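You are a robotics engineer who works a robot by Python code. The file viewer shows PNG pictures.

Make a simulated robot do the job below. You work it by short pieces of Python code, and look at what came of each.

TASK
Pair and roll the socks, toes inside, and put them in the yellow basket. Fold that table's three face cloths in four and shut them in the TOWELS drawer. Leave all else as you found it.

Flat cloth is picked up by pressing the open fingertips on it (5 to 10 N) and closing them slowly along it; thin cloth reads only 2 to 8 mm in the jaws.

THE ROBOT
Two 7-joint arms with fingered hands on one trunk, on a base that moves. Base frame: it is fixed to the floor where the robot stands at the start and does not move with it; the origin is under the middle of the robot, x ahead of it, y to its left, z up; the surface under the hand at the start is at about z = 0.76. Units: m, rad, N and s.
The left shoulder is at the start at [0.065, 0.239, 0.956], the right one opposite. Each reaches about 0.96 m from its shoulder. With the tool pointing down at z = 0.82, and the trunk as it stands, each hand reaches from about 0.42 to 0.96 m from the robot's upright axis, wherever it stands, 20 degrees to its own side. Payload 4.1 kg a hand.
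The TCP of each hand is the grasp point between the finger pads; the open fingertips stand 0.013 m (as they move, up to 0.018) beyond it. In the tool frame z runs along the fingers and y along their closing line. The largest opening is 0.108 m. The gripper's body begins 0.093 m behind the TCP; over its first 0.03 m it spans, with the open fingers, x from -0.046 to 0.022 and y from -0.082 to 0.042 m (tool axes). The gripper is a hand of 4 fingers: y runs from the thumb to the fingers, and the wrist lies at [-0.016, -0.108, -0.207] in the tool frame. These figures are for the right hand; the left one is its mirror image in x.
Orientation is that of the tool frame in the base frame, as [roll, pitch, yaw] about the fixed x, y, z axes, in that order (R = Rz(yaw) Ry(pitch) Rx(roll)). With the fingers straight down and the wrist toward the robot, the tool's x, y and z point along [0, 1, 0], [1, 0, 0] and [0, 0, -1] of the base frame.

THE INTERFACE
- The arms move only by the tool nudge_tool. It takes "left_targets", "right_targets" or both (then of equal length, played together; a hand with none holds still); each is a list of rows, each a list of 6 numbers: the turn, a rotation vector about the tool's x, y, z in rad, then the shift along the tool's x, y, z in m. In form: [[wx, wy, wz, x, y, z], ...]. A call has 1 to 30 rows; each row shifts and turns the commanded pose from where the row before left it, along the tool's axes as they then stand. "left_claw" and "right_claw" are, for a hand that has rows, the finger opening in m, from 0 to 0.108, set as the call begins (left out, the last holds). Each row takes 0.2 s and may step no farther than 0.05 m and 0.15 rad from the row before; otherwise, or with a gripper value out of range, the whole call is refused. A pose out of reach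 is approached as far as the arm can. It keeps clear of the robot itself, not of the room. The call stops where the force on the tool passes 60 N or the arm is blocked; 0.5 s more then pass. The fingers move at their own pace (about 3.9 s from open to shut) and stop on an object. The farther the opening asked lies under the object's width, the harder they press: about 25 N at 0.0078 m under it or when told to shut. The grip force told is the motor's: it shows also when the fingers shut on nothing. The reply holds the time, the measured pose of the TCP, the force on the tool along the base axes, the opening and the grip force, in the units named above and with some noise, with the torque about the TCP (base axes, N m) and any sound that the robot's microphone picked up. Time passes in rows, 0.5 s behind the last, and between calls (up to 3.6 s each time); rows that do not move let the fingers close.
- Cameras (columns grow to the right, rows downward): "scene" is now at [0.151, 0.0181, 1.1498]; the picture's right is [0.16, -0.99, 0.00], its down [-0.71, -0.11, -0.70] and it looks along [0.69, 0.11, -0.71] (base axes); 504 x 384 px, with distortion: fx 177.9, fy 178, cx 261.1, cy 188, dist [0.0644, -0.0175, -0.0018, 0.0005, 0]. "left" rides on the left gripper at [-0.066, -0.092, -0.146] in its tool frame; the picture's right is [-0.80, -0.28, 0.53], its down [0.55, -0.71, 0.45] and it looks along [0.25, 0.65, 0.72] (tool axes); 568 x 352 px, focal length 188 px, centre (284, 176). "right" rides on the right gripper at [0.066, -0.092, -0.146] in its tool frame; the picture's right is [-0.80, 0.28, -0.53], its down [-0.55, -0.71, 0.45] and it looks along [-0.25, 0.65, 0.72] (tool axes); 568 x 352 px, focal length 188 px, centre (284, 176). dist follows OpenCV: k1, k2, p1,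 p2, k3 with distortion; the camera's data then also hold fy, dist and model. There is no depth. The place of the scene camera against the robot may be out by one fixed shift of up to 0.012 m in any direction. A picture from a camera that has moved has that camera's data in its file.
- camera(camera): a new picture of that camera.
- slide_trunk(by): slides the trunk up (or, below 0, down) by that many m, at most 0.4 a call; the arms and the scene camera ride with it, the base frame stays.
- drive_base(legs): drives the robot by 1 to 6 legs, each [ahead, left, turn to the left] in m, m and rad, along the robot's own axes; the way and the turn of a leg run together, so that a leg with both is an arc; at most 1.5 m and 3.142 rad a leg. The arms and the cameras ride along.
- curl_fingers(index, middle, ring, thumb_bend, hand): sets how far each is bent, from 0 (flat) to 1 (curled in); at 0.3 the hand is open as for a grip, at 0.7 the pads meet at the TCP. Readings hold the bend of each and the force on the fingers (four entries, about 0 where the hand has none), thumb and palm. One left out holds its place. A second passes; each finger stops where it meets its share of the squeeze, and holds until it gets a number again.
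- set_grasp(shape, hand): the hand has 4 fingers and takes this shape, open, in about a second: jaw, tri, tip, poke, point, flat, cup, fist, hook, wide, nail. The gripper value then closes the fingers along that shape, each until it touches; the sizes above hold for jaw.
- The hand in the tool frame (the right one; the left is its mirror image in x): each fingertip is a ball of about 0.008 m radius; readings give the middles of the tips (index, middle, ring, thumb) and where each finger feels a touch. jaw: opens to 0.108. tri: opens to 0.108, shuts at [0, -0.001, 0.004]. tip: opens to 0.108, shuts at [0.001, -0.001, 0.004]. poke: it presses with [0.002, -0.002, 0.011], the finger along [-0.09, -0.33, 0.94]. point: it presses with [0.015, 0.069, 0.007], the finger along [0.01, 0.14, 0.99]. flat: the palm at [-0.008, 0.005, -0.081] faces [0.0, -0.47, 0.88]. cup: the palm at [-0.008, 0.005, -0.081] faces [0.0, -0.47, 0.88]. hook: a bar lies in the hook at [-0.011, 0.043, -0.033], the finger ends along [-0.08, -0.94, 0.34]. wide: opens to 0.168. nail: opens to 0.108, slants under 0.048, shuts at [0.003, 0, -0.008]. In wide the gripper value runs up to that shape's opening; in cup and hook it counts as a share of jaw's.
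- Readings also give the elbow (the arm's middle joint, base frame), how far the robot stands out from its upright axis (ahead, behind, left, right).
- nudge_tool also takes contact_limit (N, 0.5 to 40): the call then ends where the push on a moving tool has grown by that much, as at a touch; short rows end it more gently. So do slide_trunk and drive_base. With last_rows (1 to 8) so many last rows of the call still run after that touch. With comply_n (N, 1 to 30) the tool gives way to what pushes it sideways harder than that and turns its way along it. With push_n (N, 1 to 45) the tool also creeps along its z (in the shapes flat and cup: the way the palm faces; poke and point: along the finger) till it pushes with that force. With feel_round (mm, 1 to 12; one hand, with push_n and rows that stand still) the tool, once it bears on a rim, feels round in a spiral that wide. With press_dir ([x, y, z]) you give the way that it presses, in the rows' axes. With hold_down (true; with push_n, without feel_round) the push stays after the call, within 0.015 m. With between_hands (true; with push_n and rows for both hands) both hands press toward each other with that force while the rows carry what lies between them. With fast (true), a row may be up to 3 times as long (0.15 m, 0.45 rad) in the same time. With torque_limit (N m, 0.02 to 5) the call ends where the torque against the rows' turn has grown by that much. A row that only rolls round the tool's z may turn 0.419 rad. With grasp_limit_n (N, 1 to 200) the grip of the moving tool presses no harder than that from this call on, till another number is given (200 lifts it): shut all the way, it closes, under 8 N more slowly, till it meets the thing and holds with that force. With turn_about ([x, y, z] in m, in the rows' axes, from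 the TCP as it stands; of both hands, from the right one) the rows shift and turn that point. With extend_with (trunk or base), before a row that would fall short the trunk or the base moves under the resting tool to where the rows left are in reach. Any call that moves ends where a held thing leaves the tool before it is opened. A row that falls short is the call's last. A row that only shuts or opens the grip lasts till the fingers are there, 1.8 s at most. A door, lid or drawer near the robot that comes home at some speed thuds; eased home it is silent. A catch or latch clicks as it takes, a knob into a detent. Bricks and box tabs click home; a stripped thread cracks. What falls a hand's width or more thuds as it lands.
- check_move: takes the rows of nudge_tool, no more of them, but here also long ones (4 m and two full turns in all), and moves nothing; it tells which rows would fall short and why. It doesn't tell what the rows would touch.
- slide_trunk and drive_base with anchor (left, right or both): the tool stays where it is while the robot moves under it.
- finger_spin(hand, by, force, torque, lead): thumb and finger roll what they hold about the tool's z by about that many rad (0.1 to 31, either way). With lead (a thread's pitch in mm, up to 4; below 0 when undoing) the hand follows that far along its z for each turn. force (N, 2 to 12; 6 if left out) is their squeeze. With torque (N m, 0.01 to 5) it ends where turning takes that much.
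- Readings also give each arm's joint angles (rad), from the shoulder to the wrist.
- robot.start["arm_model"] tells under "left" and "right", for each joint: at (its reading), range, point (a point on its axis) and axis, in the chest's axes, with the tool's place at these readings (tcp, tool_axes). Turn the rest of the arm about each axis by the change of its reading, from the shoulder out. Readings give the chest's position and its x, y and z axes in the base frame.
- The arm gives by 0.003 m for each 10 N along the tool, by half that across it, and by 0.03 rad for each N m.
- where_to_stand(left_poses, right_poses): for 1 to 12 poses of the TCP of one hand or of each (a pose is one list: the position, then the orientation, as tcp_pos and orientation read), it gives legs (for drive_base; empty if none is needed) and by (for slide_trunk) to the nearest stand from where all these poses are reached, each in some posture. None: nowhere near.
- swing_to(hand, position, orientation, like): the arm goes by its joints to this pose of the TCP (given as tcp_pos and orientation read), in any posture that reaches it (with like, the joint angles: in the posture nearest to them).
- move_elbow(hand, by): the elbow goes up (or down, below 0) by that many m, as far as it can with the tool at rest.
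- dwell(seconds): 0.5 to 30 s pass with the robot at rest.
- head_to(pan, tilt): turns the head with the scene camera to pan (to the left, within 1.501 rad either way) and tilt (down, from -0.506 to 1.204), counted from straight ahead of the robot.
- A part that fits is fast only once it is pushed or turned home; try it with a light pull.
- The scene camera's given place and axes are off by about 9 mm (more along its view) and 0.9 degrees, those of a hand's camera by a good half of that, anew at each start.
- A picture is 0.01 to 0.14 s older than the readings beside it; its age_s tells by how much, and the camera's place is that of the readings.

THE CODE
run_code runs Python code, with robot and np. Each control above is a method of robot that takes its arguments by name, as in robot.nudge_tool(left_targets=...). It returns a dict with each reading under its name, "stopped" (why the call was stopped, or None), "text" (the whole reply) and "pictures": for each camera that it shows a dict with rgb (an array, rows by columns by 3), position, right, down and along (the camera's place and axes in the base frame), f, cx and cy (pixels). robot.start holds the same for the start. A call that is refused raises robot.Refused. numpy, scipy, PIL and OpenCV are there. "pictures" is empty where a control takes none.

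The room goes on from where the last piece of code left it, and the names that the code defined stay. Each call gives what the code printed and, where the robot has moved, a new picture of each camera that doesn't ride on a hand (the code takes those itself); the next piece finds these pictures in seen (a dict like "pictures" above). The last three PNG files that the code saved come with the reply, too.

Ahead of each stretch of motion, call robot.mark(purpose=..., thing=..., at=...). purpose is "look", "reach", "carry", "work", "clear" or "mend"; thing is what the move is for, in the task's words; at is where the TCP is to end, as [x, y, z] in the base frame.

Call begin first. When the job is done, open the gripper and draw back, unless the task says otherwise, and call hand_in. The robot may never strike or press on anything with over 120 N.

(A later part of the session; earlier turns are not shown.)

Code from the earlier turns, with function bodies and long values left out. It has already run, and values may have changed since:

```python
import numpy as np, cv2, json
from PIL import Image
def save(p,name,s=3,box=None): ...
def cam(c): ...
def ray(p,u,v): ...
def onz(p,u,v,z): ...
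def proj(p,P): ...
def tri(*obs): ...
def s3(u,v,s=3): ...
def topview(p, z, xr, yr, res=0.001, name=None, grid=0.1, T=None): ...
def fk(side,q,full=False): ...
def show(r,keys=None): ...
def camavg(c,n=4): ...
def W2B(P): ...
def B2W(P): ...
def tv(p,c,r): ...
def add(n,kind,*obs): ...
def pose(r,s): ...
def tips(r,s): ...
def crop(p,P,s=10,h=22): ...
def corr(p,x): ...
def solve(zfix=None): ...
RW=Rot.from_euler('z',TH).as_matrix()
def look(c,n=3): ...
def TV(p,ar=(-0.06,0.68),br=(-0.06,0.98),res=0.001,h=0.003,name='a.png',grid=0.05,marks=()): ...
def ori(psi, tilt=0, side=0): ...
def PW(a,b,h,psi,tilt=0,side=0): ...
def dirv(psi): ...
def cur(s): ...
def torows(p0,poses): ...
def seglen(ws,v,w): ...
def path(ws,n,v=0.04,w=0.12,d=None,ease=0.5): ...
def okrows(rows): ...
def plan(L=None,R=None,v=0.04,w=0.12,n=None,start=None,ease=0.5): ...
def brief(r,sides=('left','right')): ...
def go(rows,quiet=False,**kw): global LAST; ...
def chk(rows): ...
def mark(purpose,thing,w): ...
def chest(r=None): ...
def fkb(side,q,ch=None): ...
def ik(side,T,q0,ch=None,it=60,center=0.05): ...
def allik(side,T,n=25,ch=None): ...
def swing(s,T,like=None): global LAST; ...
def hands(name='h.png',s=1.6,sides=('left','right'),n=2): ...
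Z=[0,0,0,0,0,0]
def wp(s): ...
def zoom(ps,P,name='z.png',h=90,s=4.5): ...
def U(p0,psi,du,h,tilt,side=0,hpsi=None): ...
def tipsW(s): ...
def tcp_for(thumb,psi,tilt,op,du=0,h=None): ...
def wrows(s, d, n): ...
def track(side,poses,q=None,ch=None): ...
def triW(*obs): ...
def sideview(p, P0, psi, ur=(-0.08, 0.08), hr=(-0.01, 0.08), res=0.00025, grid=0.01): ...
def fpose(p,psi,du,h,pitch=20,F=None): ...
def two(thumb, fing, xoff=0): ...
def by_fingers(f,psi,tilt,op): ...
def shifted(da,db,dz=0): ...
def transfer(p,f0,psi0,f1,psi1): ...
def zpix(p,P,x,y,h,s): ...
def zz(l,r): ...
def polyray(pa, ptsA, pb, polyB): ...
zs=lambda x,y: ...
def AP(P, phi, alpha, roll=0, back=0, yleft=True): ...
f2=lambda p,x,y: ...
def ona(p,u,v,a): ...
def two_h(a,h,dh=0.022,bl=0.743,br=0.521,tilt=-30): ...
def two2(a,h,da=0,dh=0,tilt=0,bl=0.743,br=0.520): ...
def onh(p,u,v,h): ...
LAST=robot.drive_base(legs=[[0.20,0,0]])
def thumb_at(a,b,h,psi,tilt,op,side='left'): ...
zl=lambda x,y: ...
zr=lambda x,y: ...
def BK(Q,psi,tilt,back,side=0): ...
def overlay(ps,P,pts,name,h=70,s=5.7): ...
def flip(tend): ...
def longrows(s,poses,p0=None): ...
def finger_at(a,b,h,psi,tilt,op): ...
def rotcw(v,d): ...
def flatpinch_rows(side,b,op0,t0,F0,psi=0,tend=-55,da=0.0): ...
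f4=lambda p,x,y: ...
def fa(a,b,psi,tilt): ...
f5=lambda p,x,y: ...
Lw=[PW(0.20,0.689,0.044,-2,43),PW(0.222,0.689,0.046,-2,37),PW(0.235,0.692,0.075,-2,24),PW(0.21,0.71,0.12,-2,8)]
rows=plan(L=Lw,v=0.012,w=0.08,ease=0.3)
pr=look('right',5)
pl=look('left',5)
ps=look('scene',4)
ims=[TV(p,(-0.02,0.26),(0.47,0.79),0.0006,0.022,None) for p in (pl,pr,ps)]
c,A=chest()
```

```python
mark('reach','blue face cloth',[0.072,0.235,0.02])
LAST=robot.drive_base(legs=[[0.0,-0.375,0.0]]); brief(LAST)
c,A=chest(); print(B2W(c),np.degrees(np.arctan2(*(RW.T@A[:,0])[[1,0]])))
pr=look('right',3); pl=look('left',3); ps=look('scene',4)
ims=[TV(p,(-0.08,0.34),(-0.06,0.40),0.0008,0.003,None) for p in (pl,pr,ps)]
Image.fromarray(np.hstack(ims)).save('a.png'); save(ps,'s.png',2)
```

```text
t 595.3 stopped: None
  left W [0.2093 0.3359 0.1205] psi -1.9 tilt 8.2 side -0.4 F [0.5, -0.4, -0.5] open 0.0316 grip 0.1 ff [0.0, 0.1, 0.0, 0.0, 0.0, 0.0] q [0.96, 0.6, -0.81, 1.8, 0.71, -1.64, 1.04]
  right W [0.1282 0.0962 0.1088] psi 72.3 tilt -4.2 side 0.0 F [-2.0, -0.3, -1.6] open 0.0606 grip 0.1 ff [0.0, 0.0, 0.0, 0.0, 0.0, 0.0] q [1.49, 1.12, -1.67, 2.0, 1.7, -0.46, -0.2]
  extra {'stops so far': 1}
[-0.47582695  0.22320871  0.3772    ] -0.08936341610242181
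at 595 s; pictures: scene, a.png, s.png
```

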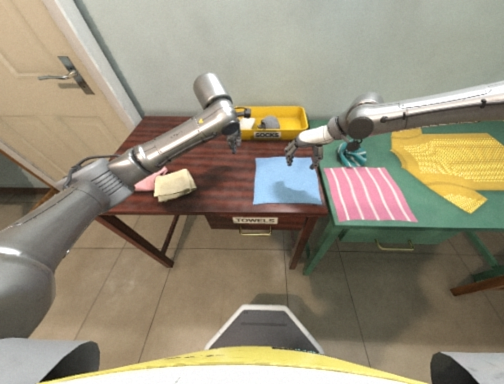

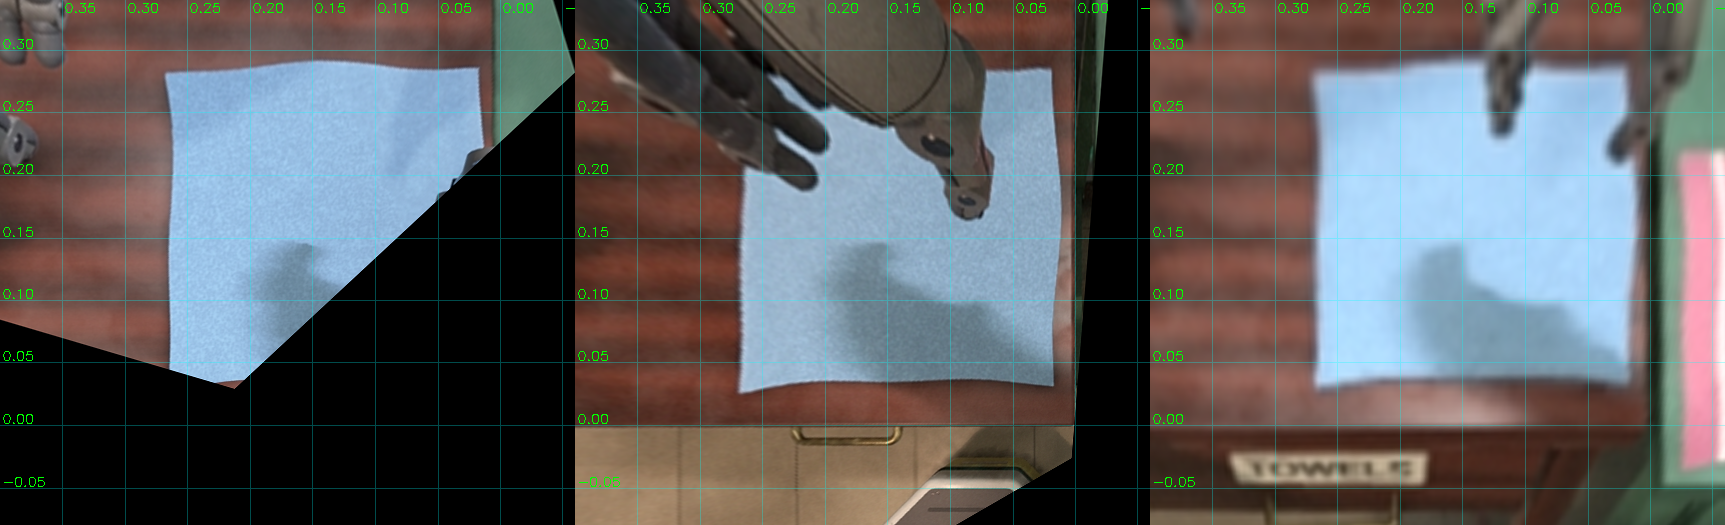

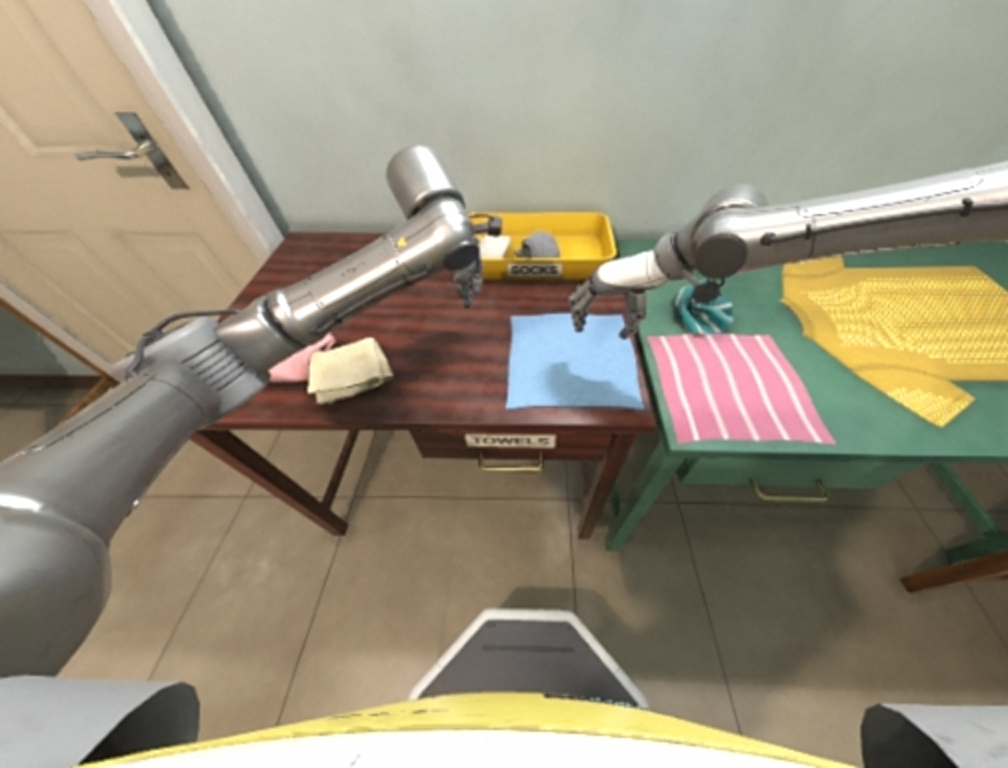

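```python
op=0.095; bl,br=0.234,0.061
Lw=[finger_at(0.17,0.30,0.13,-1,-12,op),finger_at(0.09,0.25,0.11,0,-29,op),finger_at(0.07,bl,0.065,0,-33,op),finger_at(0.07,bl,0.011,0,-33,op)]
Rw=[finger_at(0.13,0.10,0.135,38,-17,op),finger_at(0.085,0.068,0.11,8,-30,op),finger_at(0.07,br,0.065,0,-33,op),finger_at(0.07,br,0.011,0,-33,op)]
rows=plan(L=Lw,R=Rw,v=0.024,w=0.1); chk(rows)
D_L=[finger_at(0.010,bl+0.075,0.011,0,-33,op),PW(-0.01,bl+0.075,0.011,0,-55),PW(0.02,bl+0.075,0.075,0,-38),PW(0.09,bl+0.075,0.10,0,-15),PW(0.205,bl+0.075,0.03,0,30)]
D_R=[finger_at(0.010,br+0.075,0.011,0,-33,op),PW(-0.01,br+0.075,0.011,0,-55),PW(0.02,br+0.075,0.075,0,-38),PW(0.09,br+0.075,0.10,0,-15),PW(0.205,br+0.075,0.03,0,30)]
r=robot.check_move(left_targets=longrows('left',Lw+D_L),right_targets=longrows('right',Rw+D_R)); print(r['text'])
track('right',Rw+D_R); track('left',Lw+D_L)
```

```text
17 rows: every row is in reach
left fingertips at the last pose, as now bent (base frame): [[0.683, 0.336, 0.772], [0.687, 0.355, 0.772], [0.687, 0.373, 0.775], [0.646, 0.353, 0.747]]
right fingertips at the last pose, as now bent (base frame): [[0.67, 0.181, 0.78], [0.666, 0.163, 0.78], [0.662, 0.146, 0.784], [0.604, 0.179, 0.74]]
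every row is in reach
left fingertips at the last pose, as now bent (base frame): [[0.873, 0.381, 0.794], [0.877, 0.4, 0.794], [0.881, 0.417, 0.798], [0.835, 0.397, 0.818]]
right fingertips at the last pose, as now bent (base frame): [[0.86, 0.226, 0.786], [0.857, 0.207, 0.787], [0.857, 0.19, 0.79], [0.794, 0.224, 0.826]]
   [0.087 0.067 0.123] [ 0.89  1.26 -1.28  2.31  0.35 -0.68  1.11] err 0.000 elbow [-0.2  -0.34  0.33]
   [0.035 0.061 0.086] [ 0.31  0.85 -1.    2.41 -0.4  -1.29  1.26] err 0.000 elbow [-0.28 -0.28  0.12]
   [0.021 0.061 0.038] [ 0.03  0.56 -0.85  2.28 -0.67 -1.19  1.11] err 0.000 elbow [-0.38 -0.2   0.04]
   [ 0.021  0.061 -0.016] [-0.07  0.5  -0.8   2.13 -0.76 -1.    1.16] err 0.000 elbow [-0.42 -0.18  0.03]
   [-0.039  0.136 -0.016] [-0.17  0.33 -0.94  2.13 -0.98 -1.08  1.12] err 0.000 elbow [-0.46 -0.12  0.01]
   [-0.01   0.136  0.011] [-0.11  0.41 -0.93  1.94 -1.48 -0.95  1.63] err 0.000 elbow [-0.44 -0.15  0.02]
   [0.02  0.136 0.075] [-0.01  0.23 -0.85  2.24 -0.84 -1.17  0.88] err 0.000 elbow [-0.39 -0.08 -0.  ]
   [0.09  0.136 0.1  ] [ 0.36  0.08 -0.59  2.18 -0.31 -1.69  0.59] err 0.000 elbow [-0.25 -0.02  0.03]
   [0.205 0.136 0.03 ] [ 1.08  0.48 -0.98  1.38  1.04 -1.59  0.98] err 0.000 elbow [-0.05 -0.1   0.24]
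   [0.115 0.301 0.122] [ 0.98  0.76 -1.23  2.25  0.3  -1.63  1.56] err 0.000 elbow [-0.09  0.65  0.25]
   [0.04  0.25  0.087] [ 0.25  0.17 -0.94  2.18 -0.66 -1.52  0.9 ] err 0.000 elbow [-0.29  0.49  0.01]
   [0.021 0.234 0.038] [ 0.07  0.12 -0.96  2.06 -0.88 -1.27  0.97] err 0.000 elbow [-0.36  0.48 -0.  ]
   [ 0.021  0.234 -0.016] [ 0.03  0.17 -0.97  1.93 -0.94 -1.16  1.13] err 0.000 elbow [-0.38  0.5  -0.  ]
   [-0.039  0.309 -0.016] [-0.16  0.34 -0.94  2.14 -0.98 -1.08  1.13] err 0.000 elbow [-0.46  0.56  0.01]
   [-0.01   0.309  0.011] [-0.11  0.42 -0.93  1.94 -1.48 -0.95  1.64] err 0.000 elbow [-0.44  0.59  0.02]
   [0.02  0.309 0.075] [-0.01  0.24 -0.84  2.24 -0.84 -1.16  0.89] err 0.000 elbow [-0.39  0.53  0.  ]
   [0.09  0.309 0.1  ] [ 0.35  0.08 -0.59  2.18 -0.3  -1.69  0.6 ] err 0.000 elbow [-0.25  0.47  0.03]
   [0.205 0.309 0.03 ] [ 1.08  0.49 -0.99  1.38  1.05 -1.58  0.98] err 0.000 elbow [-0.05  0.55  0.25]
at 595 s; pictures: scene
```

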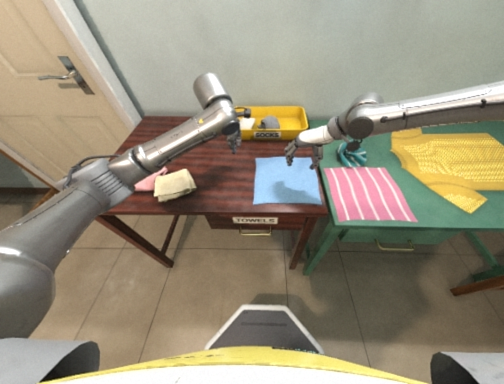

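```python
mark('reach','blue face cloth',B2W(Lw[-1][0]))
go(rows,left_claw=op,right_claw=op)
print(tipsW('left'));print(tipsW('right')); print(B2W(LAST['right_elbow']),B2W(LAST['left_elbow']))
pr=look('right',3); pl=look('left',3)
save(pr,'r.png',2); save(pl,'l.png',2)
```

```text
t 599.2 stopped: None
  left W [ 0.0209  0.2347 -0.0154] psi 0.0 tilt -32.9 side 0.2 F [0.6, -1.9, 2.1] open 0.0977 grip 0.2 ff [0.0, 0.1, 0.1, 0.0, 0.1, 0.1] q [0.57, 0.46, -1.52, 2.0, -0.65, -1.65, 1.65]
  right W [ 0.0207  0.0619 -0.0155] psi -0.1 tilt -33.2 side 0.0 F [-0.4, 0.9, -0.6] open 0.0963 grip 0.0 ff [0.1, 0.1, 0.1, 0.0, 0.1, 0.0] q [0.32, 0.83, -1.29, 2.15, -0.74, -1.33, 1.65]
  extra {"left joints allow a turn about the tool's z of": [2.618, -0.524], "right joints allow a turn about the tool's z of": [0.524, -2.443], 'stops so far': 1}
[[ 0.07017011  0.22558293  0.01220399]
 [ 0.07101089  0.24548637  0.01114286]
 [ 0.06751507  0.26287878  0.01346088]
 [-0.02347729  0.24154425 -0.04790334]]
[[ 0.07031383  0.07061623  0.01184635]
 [ 0.06942287  0.05311781  0.01188131]
 [ 0.06739443  0.03422142  0.01547603]
 [-0.02355327  0.05458482 -0.04838364]]
[-0.28768045 -0.27059926  0.116     ] [-0.19101776  0.5846582   0.081     ]
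at 599 s; pictures: scene, r.png, l.png
```

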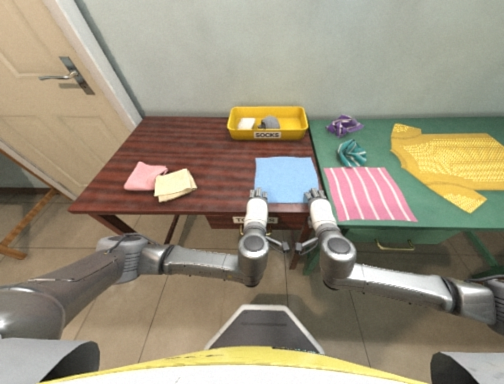

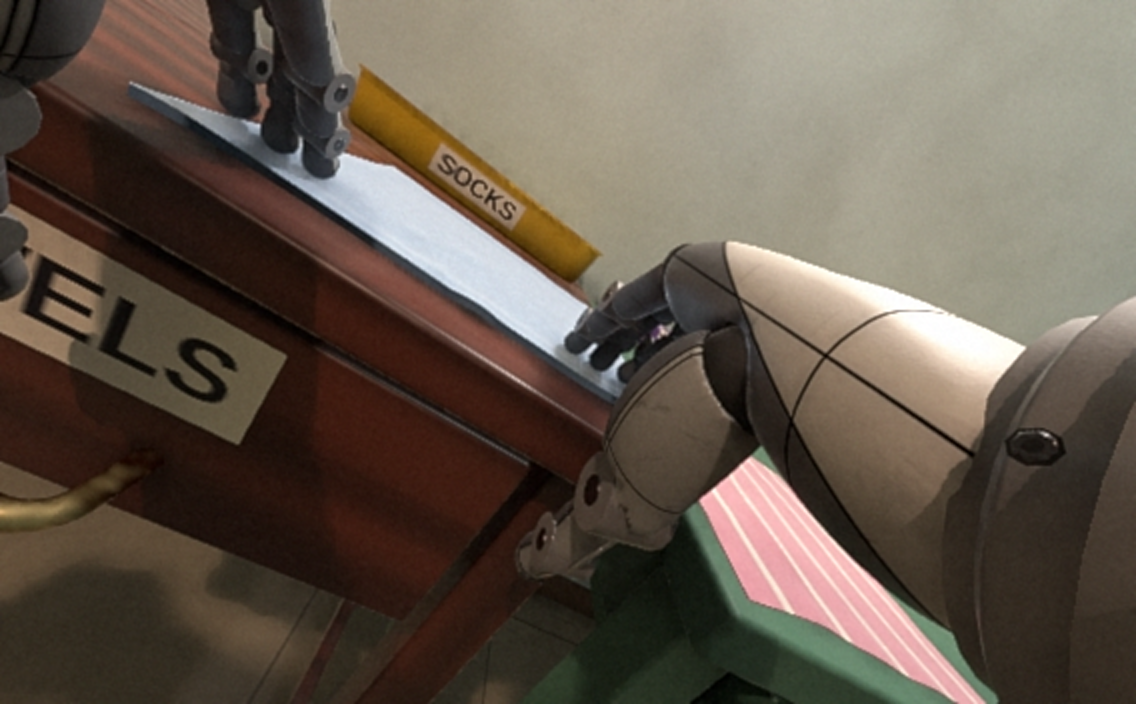

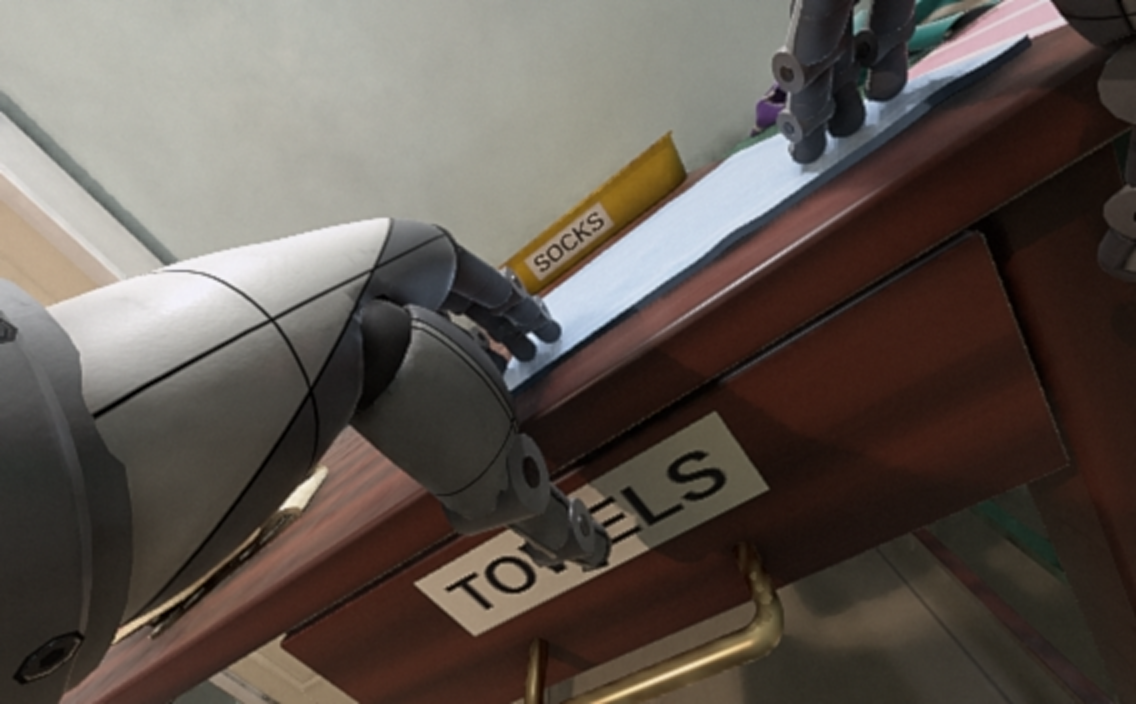

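```python
plD,prD=pl,pr
db=0.055
W=[(0.068,0.003,0.0100),(0.05,0.035,0.0098),(0.03,0.052,0.0098),(0.010,db,0.0100)]
rows=plan(L=[finger_at(a,bl+d,h,0,-33,op) for a,d,h in W],R=[finger_at(a,br+d,h,0,-33,op) for a,d,h in W],v=0.009)
mark('work','blue face cloth',B2W(finger_at(0.01,bl+db,0.01,0,-33,op)[0]))
go(rows)
print(tipsW('left'));print(tipsW('right'))
pr=look('right',3); pl=look('left',3); ps=look('scene',3)
save(pr,'r.png',2); save(pl,'l.png',2); TV(ps,(-0.08,0.34),(-0.02,0.44),0.0007,0.003,'a.png')
```

```text
t 601.7 stopped: None
  left W [-0.0377  0.2898 -0.0164] psi -0.1 tilt -33.5 side -0.2 F [0.2, -2.4, 5.3] open 0.0969 grip 0.0 ff [0.1, 0.0, 0.0, 0.1, 0.1, 0.0] q [0.46, 0.6, -1.58, 2.14, -0.79, -1.67, 1.67]
  right W [-0.0391  0.1169 -0.016 ] psi -0.0 tilt -33.2 side 0.1 F [0.9, 0.4, 3.1] open 0.096 grip 0.0 ff [0.0, 0.0, 0.0, 0.0, 0.0, 0.0] q [0.27, 0.68, -1.39, 2.19, -0.86, -1.49, 1.57]
  extra {"left joints allow a turn about the tool's z of": [3.316, -0.524], "right joints allow a turn about the tool's z of": [0.524, -3.665], 'stops so far': 1}
[[ 0.01163798  0.28122317  0.01102606]
 [ 0.01150515  0.30012303  0.01085899]
 [ 0.00868743  0.31813389  0.01275616]
 [-0.08173055  0.29660975 -0.04938595]]
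[[ 0.00888256  0.12571875  0.01039831]
 [ 0.01053179  0.10681743  0.01039315]
 [ 0.00764395  0.08921516  0.01494842]
 [-0.08332402  0.10955146 -0.04889102]]
at 602 s; pictures: scene, r.png, l.png, a.png
```

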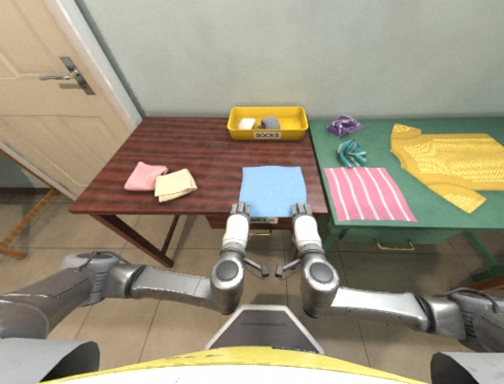

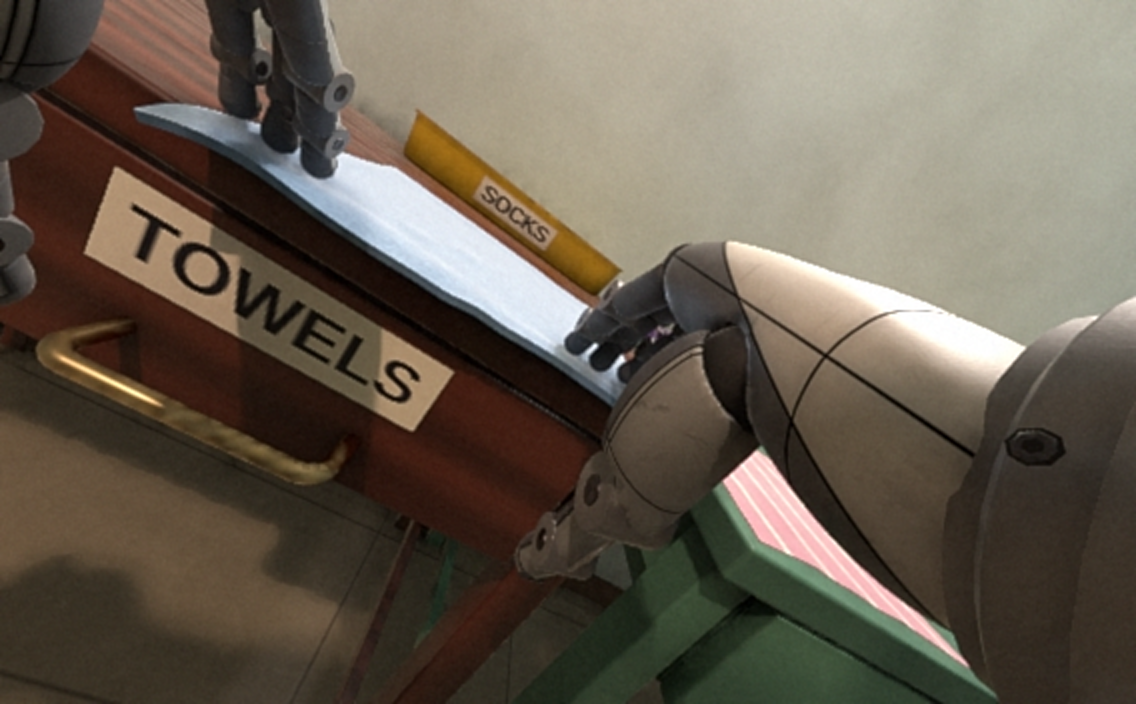

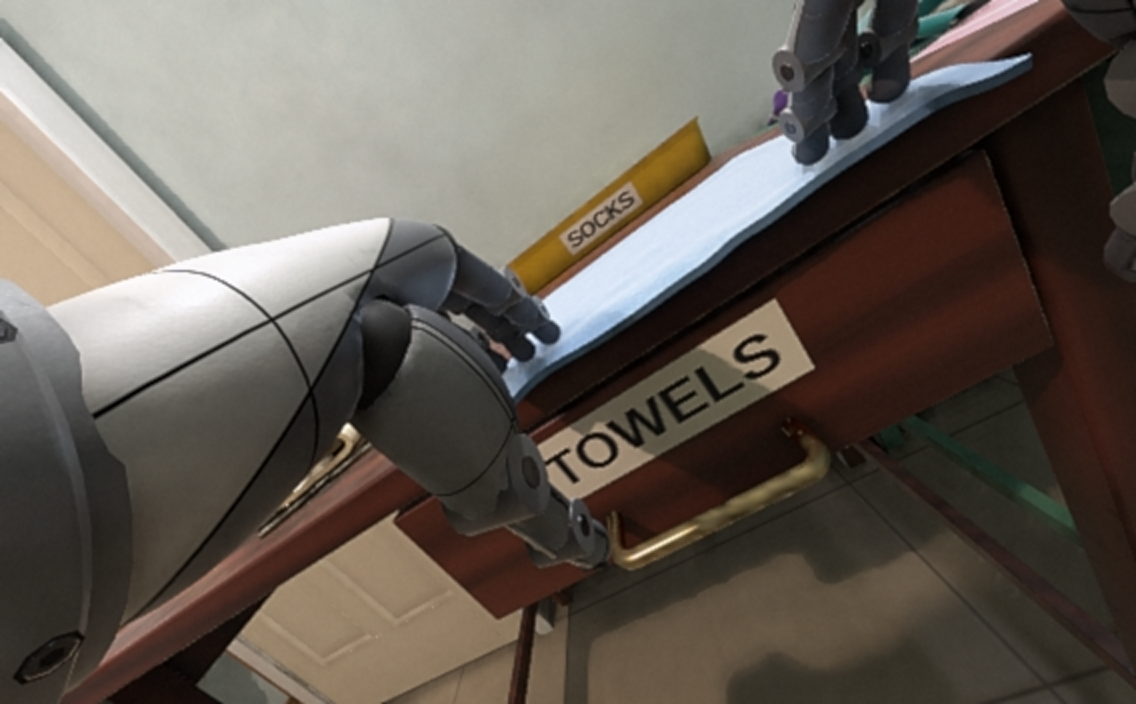

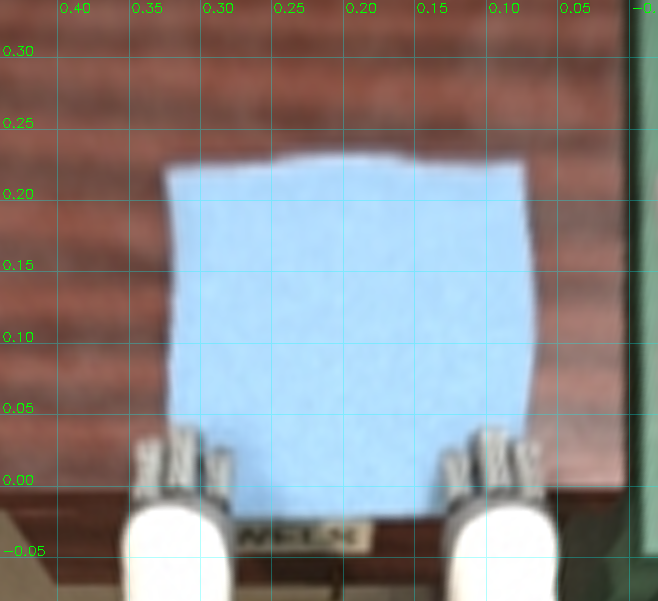

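```python
plD2,prD2=pl,pr
bl,br=0.2895,0.1165
rows={'left_targets':flatpinch_rows('left',bl,0.095,-33,(0.010,0.011)),'right_targets':flatpinch_rows('right',br,0.095,-33,(0.010,0.011))}
chk(rows)
mark('reach','blue face cloth',[-0.009,bl,0.01])
go(rows,left_claw=0.0,right_claw=0.0)
print(tipsW('left'));print(tipsW('right'))
pr=look('right',3); pl=look('left',3)
save(pr,'r.png',2); save(pl,'l.png',2)
```

```text
19 rows: every row is in reach
left fingertips at the last pose, as now bent (base frame): [[0.675, 0.394, 0.831], [0.678, 0.412, 0.831], [0.678, 0.43, 0.832], [0.614, 0.419, 0.741]]
right fingertips at the last pose, as now bent (base frame): [[0.65, 0.239, 0.831], [0.648, 0.22, 0.831], [0.642, 0.203, 0.834], [0.584, 0.234, 0.741]]
t 606.0 stopped: None
  left W [-0.0107  0.2887  0.0107] psi 0.1 tilt -55.0 side 0.1 F [1.5, -4.8, 5.4] open 0.0 grip 25.7 ff [0.0, 0.0, 0.1, 0.1, 0.1, 0.0] q [0.5, 0.58, -1.64, 1.95, -1.13, -1.68, 1.81]
  right W [-0.0095  0.1153  0.0103] psi 0.0 tilt -54.7 side -0.1 F [0.0, -0.9, 0.5] open 0.0 grip 11.7 ff [0.0, 0.1, 0.0, 0.0, 0.1, 0.0] q [0.29, 0.68, -1.41, 1.99, -1.24, -1.44, 1.79]
  extra {'left_mean force': [1.79, -3.41, 4.1], 'right_mean force': [0.33, -1.33, 0.57], "left joints allow a turn about the tool's z of": [3.316, -0.698], "right joints allow a turn about the tool's z of": [0.698, -3.665], 'stops so far': 1}
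[[-3.97897644e-03  2.79737715e-01  1.10073029e-02]
 [-4.48820827e-03  3.01037622e-01  1.05127180e-02]
 [-1.10209402e-02  3.17629473e-01  1.08191603e-02]
 [-1.36199427e-02  2.87837069e-01  5.86849355e-05]]
[[-0.00316372  0.12470493  0.01000218]
 [-0.00136817  0.10540784  0.01255132]
 [-0.00883114  0.08840426  0.01050376]
 [-0.01275242  0.11529152 -0.00145445]]
at 606 s; pictures: scene, r.png, l.png
```

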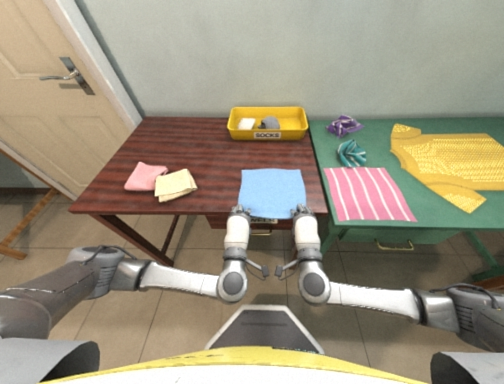

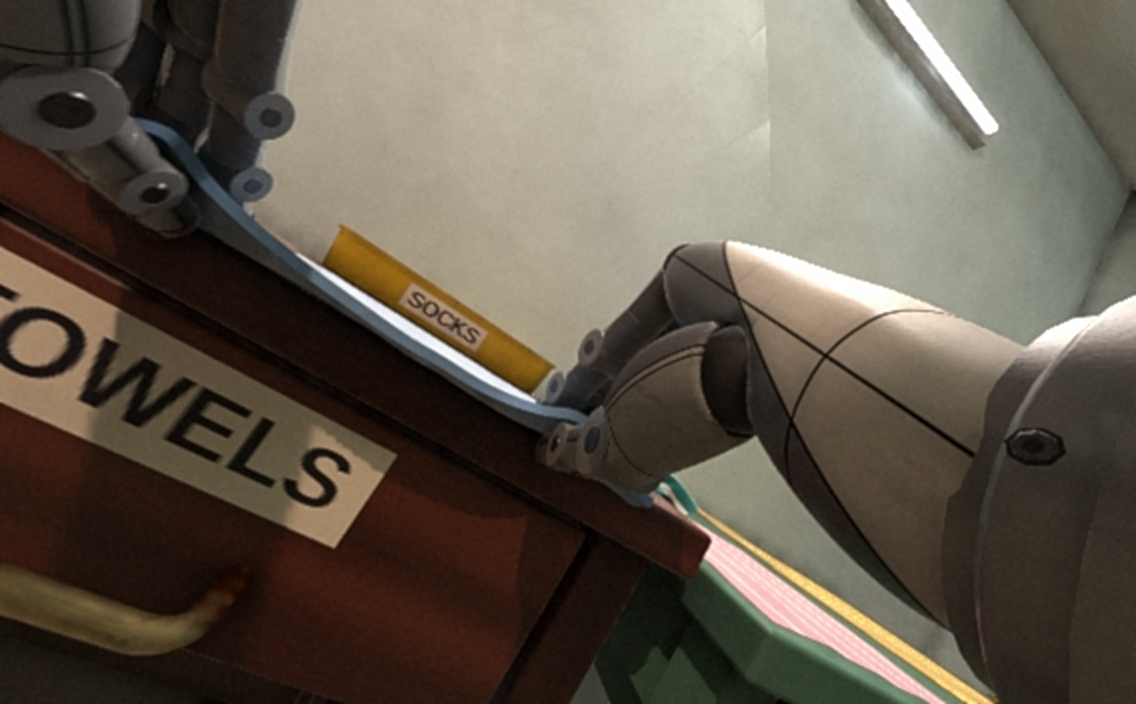

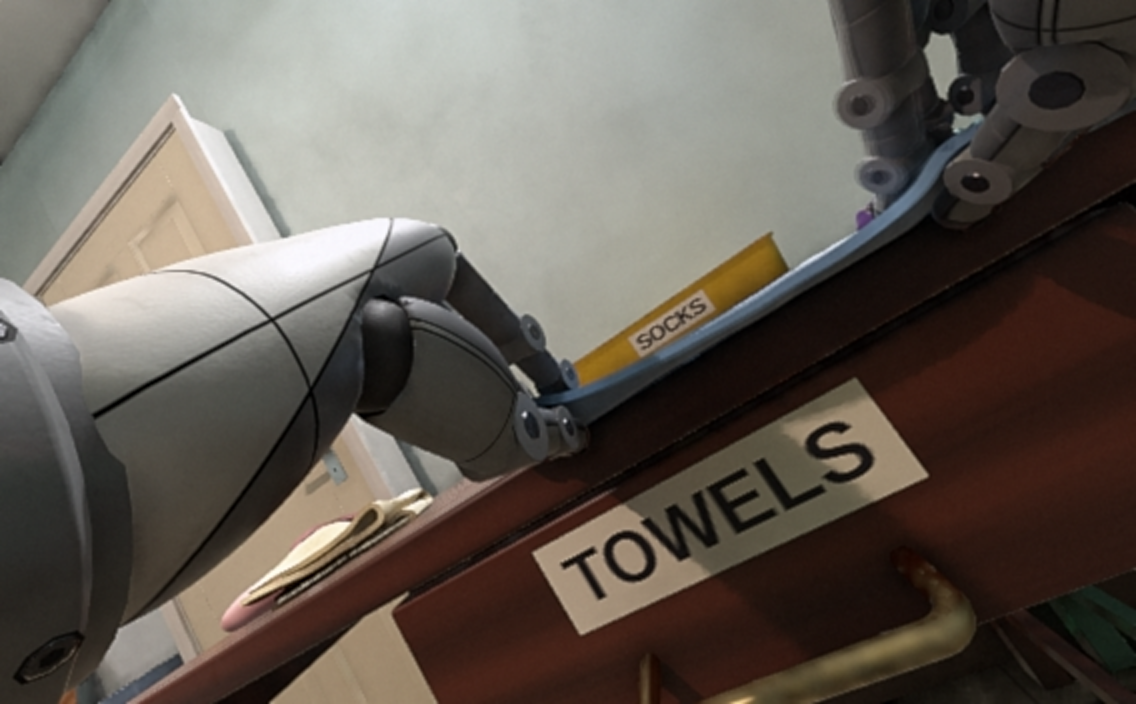

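```python
W=[(-0.007,0.04,-50),(0.02,0.078,-38),(0.068,0.098,-20),(0.12,0.093,-2)]
rows=plan(L=[PW(a,bl-0.001,h,0,t) for a,h,t in W],R=[PW(a,br+0.001,h,0,t) for a,h,t in W],v=0.016,w=0.08); chk(rows)
mark('work','blue face cloth',[0.195,bl,0.03])
go(rows)
pr=look('right',3); pl=look('left',3); ps=look('scene',3)
save(pr,'r.png',2); save(pl,'l.png',2)
ims=[TV(p,(-0.02,0.30),(0.02,0.38),0.0007,0.003,None) for p in (pl,pr,ps)]
Image.fromarray(np.hstack(ims)).save('a.png')
```

```text
13 rows: every row is in reach
left fingertips at the last pose, as now bent (base frame): [[0.774, 0.376, 0.865], [0.774, 0.399, 0.865], [0.775, 0.414, 0.869], [0.761, 0.386, 0.865]]
right fingertips at the last pose, as now bent (base frame): [[0.747, 0.228, 0.866], [0.747, 0.207, 0.866], [0.738, 0.191, 0.871], [0.732, 0.219, 0.866]]
t 610.2 stopped: None
  left W [0.1212 0.2888 0.0903] psi -0.2 tilt -2.0 side 0.0 F [-0.2, -2.0, 0.4] open 0.0 grip 24.8 ff [0.0, 0.1, 0.1, 0.1, 0.1, 0.1] q [0.83, 0.57, -0.98, 2.11, 0.37, -1.73, 1.31]
  right W [0.1208 0.1175 0.0912] psi 0.3 tilt -2.0 side 0.0 F [0.4, -0.2, -2.5] open 0.0 grip 25.0 ff [0.1, 0.0, 0.0, 0.1, 0.0, 0.1] q [0.71, 0.58, -0.85, 2.14, 0.34, -1.74, 1.16]
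  extra {"left joints allow a turn about the tool's z of": [4.363, -0.698], "right joints allow a turn about the tool's z of": [0.349, -4.363], 'stops so far': 1}
at 611 s; pictures: scene, r.png, l.png, a.png
```

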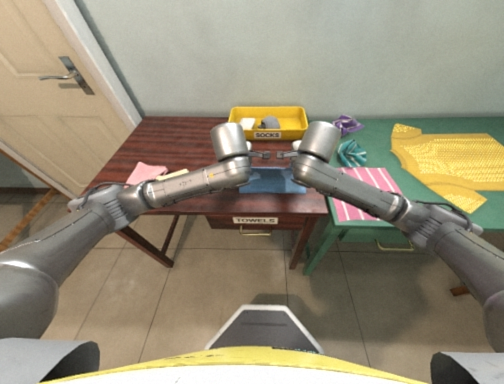

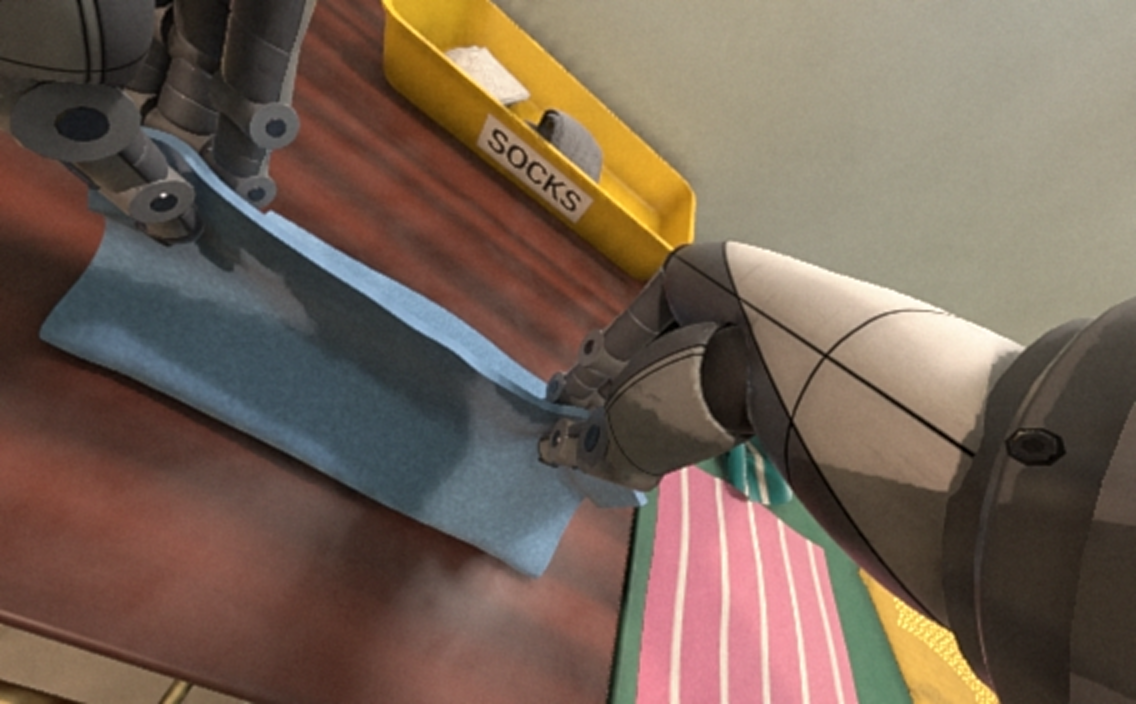

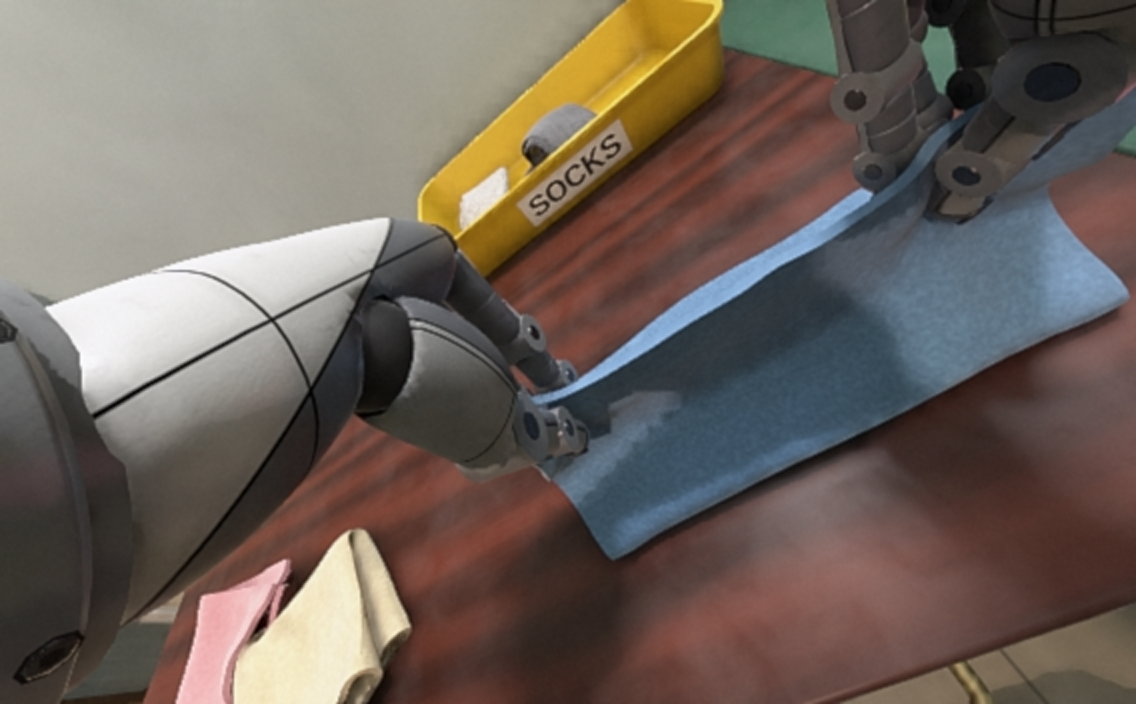

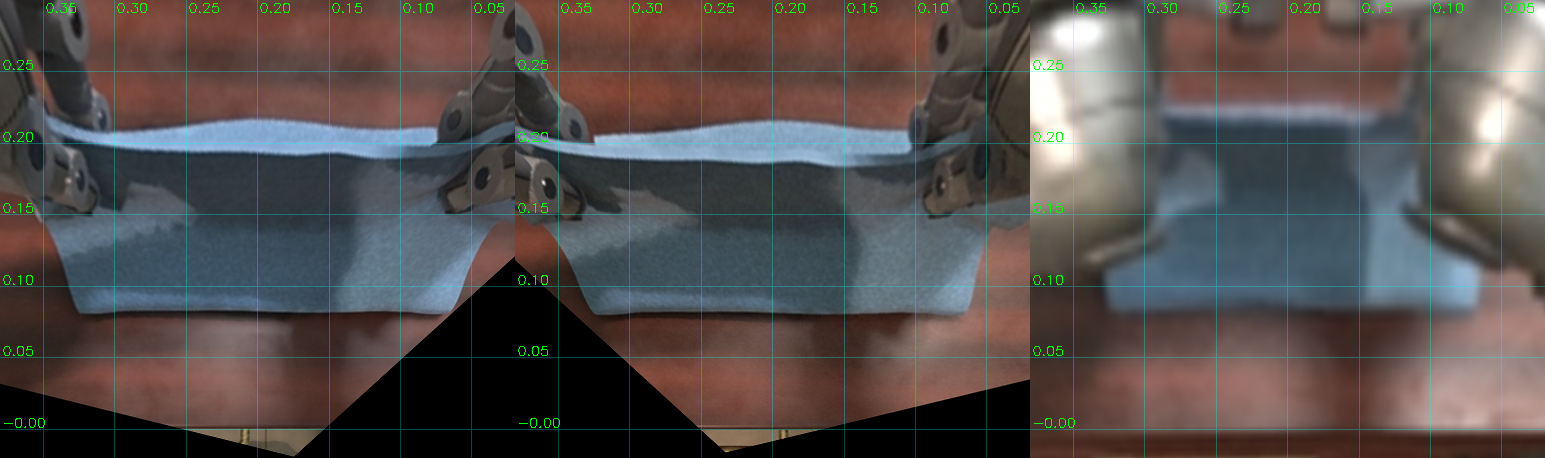

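```python
A=[f2(pl,x,y) for x,y in [(540,399),(580,384),(620,366),(700,318),(790,262),(860,215),(905,180),(935,140),(962,120)]]
B=[f2(pr,x,y) for x,y in [(145,130),(175,143),(205,175),(250,210),(300,245),(380,300),(460,352),(510,385),(545,404),(585,412)]]
for r in polyray(pl,A,pr,B): print(r)
print(tipsW('left'),tipsW('right'))
```

```text
(array([0.1199, 0.2842, 0.1129]), 0.1)
(array([0.1208, 0.268 , 0.1054]), 0.1)
(array([0.1482, 0.257 , 0.065 ]), 0.0)
(array([0.1469, 0.2093, 0.0639]), 0.0)
(array([0.1491, 0.1598, 0.0595]), 0.0)
(array([0.1571, 0.1185, 0.05  ]), 0.0)
(array([0.1139, 0.1393, 0.1101]), 0.1)
(array([0.1285, 0.1156, 0.1008]), 0.0)
(array([0.1103, 0.128 , 0.1237]), 0.0)
[[0.12431727 0.27944736 0.08540675]
 [0.12001499 0.30186386 0.08785647]
 [0.120258   0.31696304 0.09116488]
 [0.11091231 0.28789831 0.08624252]] [[0.1243691  0.1269237  0.08602076]
 [0.1260362  0.10853212 0.08687562]
 [0.12057858 0.09030348 0.09118617]
 [0.11228198 0.1191607  0.08660168]]
at 611 s; pictures: none, as the robot has not moved
```

```python
W=[(0.15,0.075,15),(0.17,0.052,29),(0.181,0.031,38)]
rows=plan(L=[PW(a-0.002,bl-0.001,h,0,t) for a,h,t in W],R=[PW(a+0.002,br+0.001,h,0,t) for a,h,t in W],v=0.011,w=0.075); chk(rows)
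go(rows)
pr=look('right',3); pl=look('left',3); ps=look('scene',3)
save(pr,'r.png',2); save(pl,'l.png',2)
ims=[TV(p,(0.02,0.28),(0.02,0.38),0.0007,0.006,None) for p in (pl,pr,ps)]
Image.fromarray(np.hstack(ims)).save('a.png')
```

```text
10 rows: every row is in reach
left fingertips at the last pose, as now bent (base frame): [[0.826, 0.368, 0.804], [0.827, 0.39, 0.808], [0.831, 0.404, 0.811], [0.817, 0.377, 0.813]]
right fingertips at the last pose, as now bent (base frame): [[0.805, 0.217, 0.804], [0.804, 0.198, 0.804], [0.799, 0.181, 0.81], [0.794, 0.21, 0.813]]
t 614.4 stopped: None
  left W [0.1789 0.2884 0.0313] psi 0.1 tilt 38.5 side -0.1 F [-1.6, -0.7, -1.4] open 0.0 grip 25.8 ff [0.1, 0.0, 0.1, 0.0, 0.1, 0.0] q [1.04, 0.37, -0.84, 1.32, 1.03, -1.77, 0.94]
  right W [0.1825 0.1177 0.0309] psi -0.1 tilt 38.2 side 0.2 F [0.2, 1.2, 0.4] open 0.0 grip 25.0 ff [0.0, 0.1, 0.0, 0.0, 0.0, 0.0] q [0.98, 0.4, -0.75, 1.35, 0.97, -1.81, 0.86]
  extra {"left joints allow a turn about the tool's z of": [1.396, -0.349], "right joints allow a turn about the tool's z of": [0.349, -1.396], 'stops so far': 1}
at 615 s; pictures: scene, r.png, l.png, a.png
```

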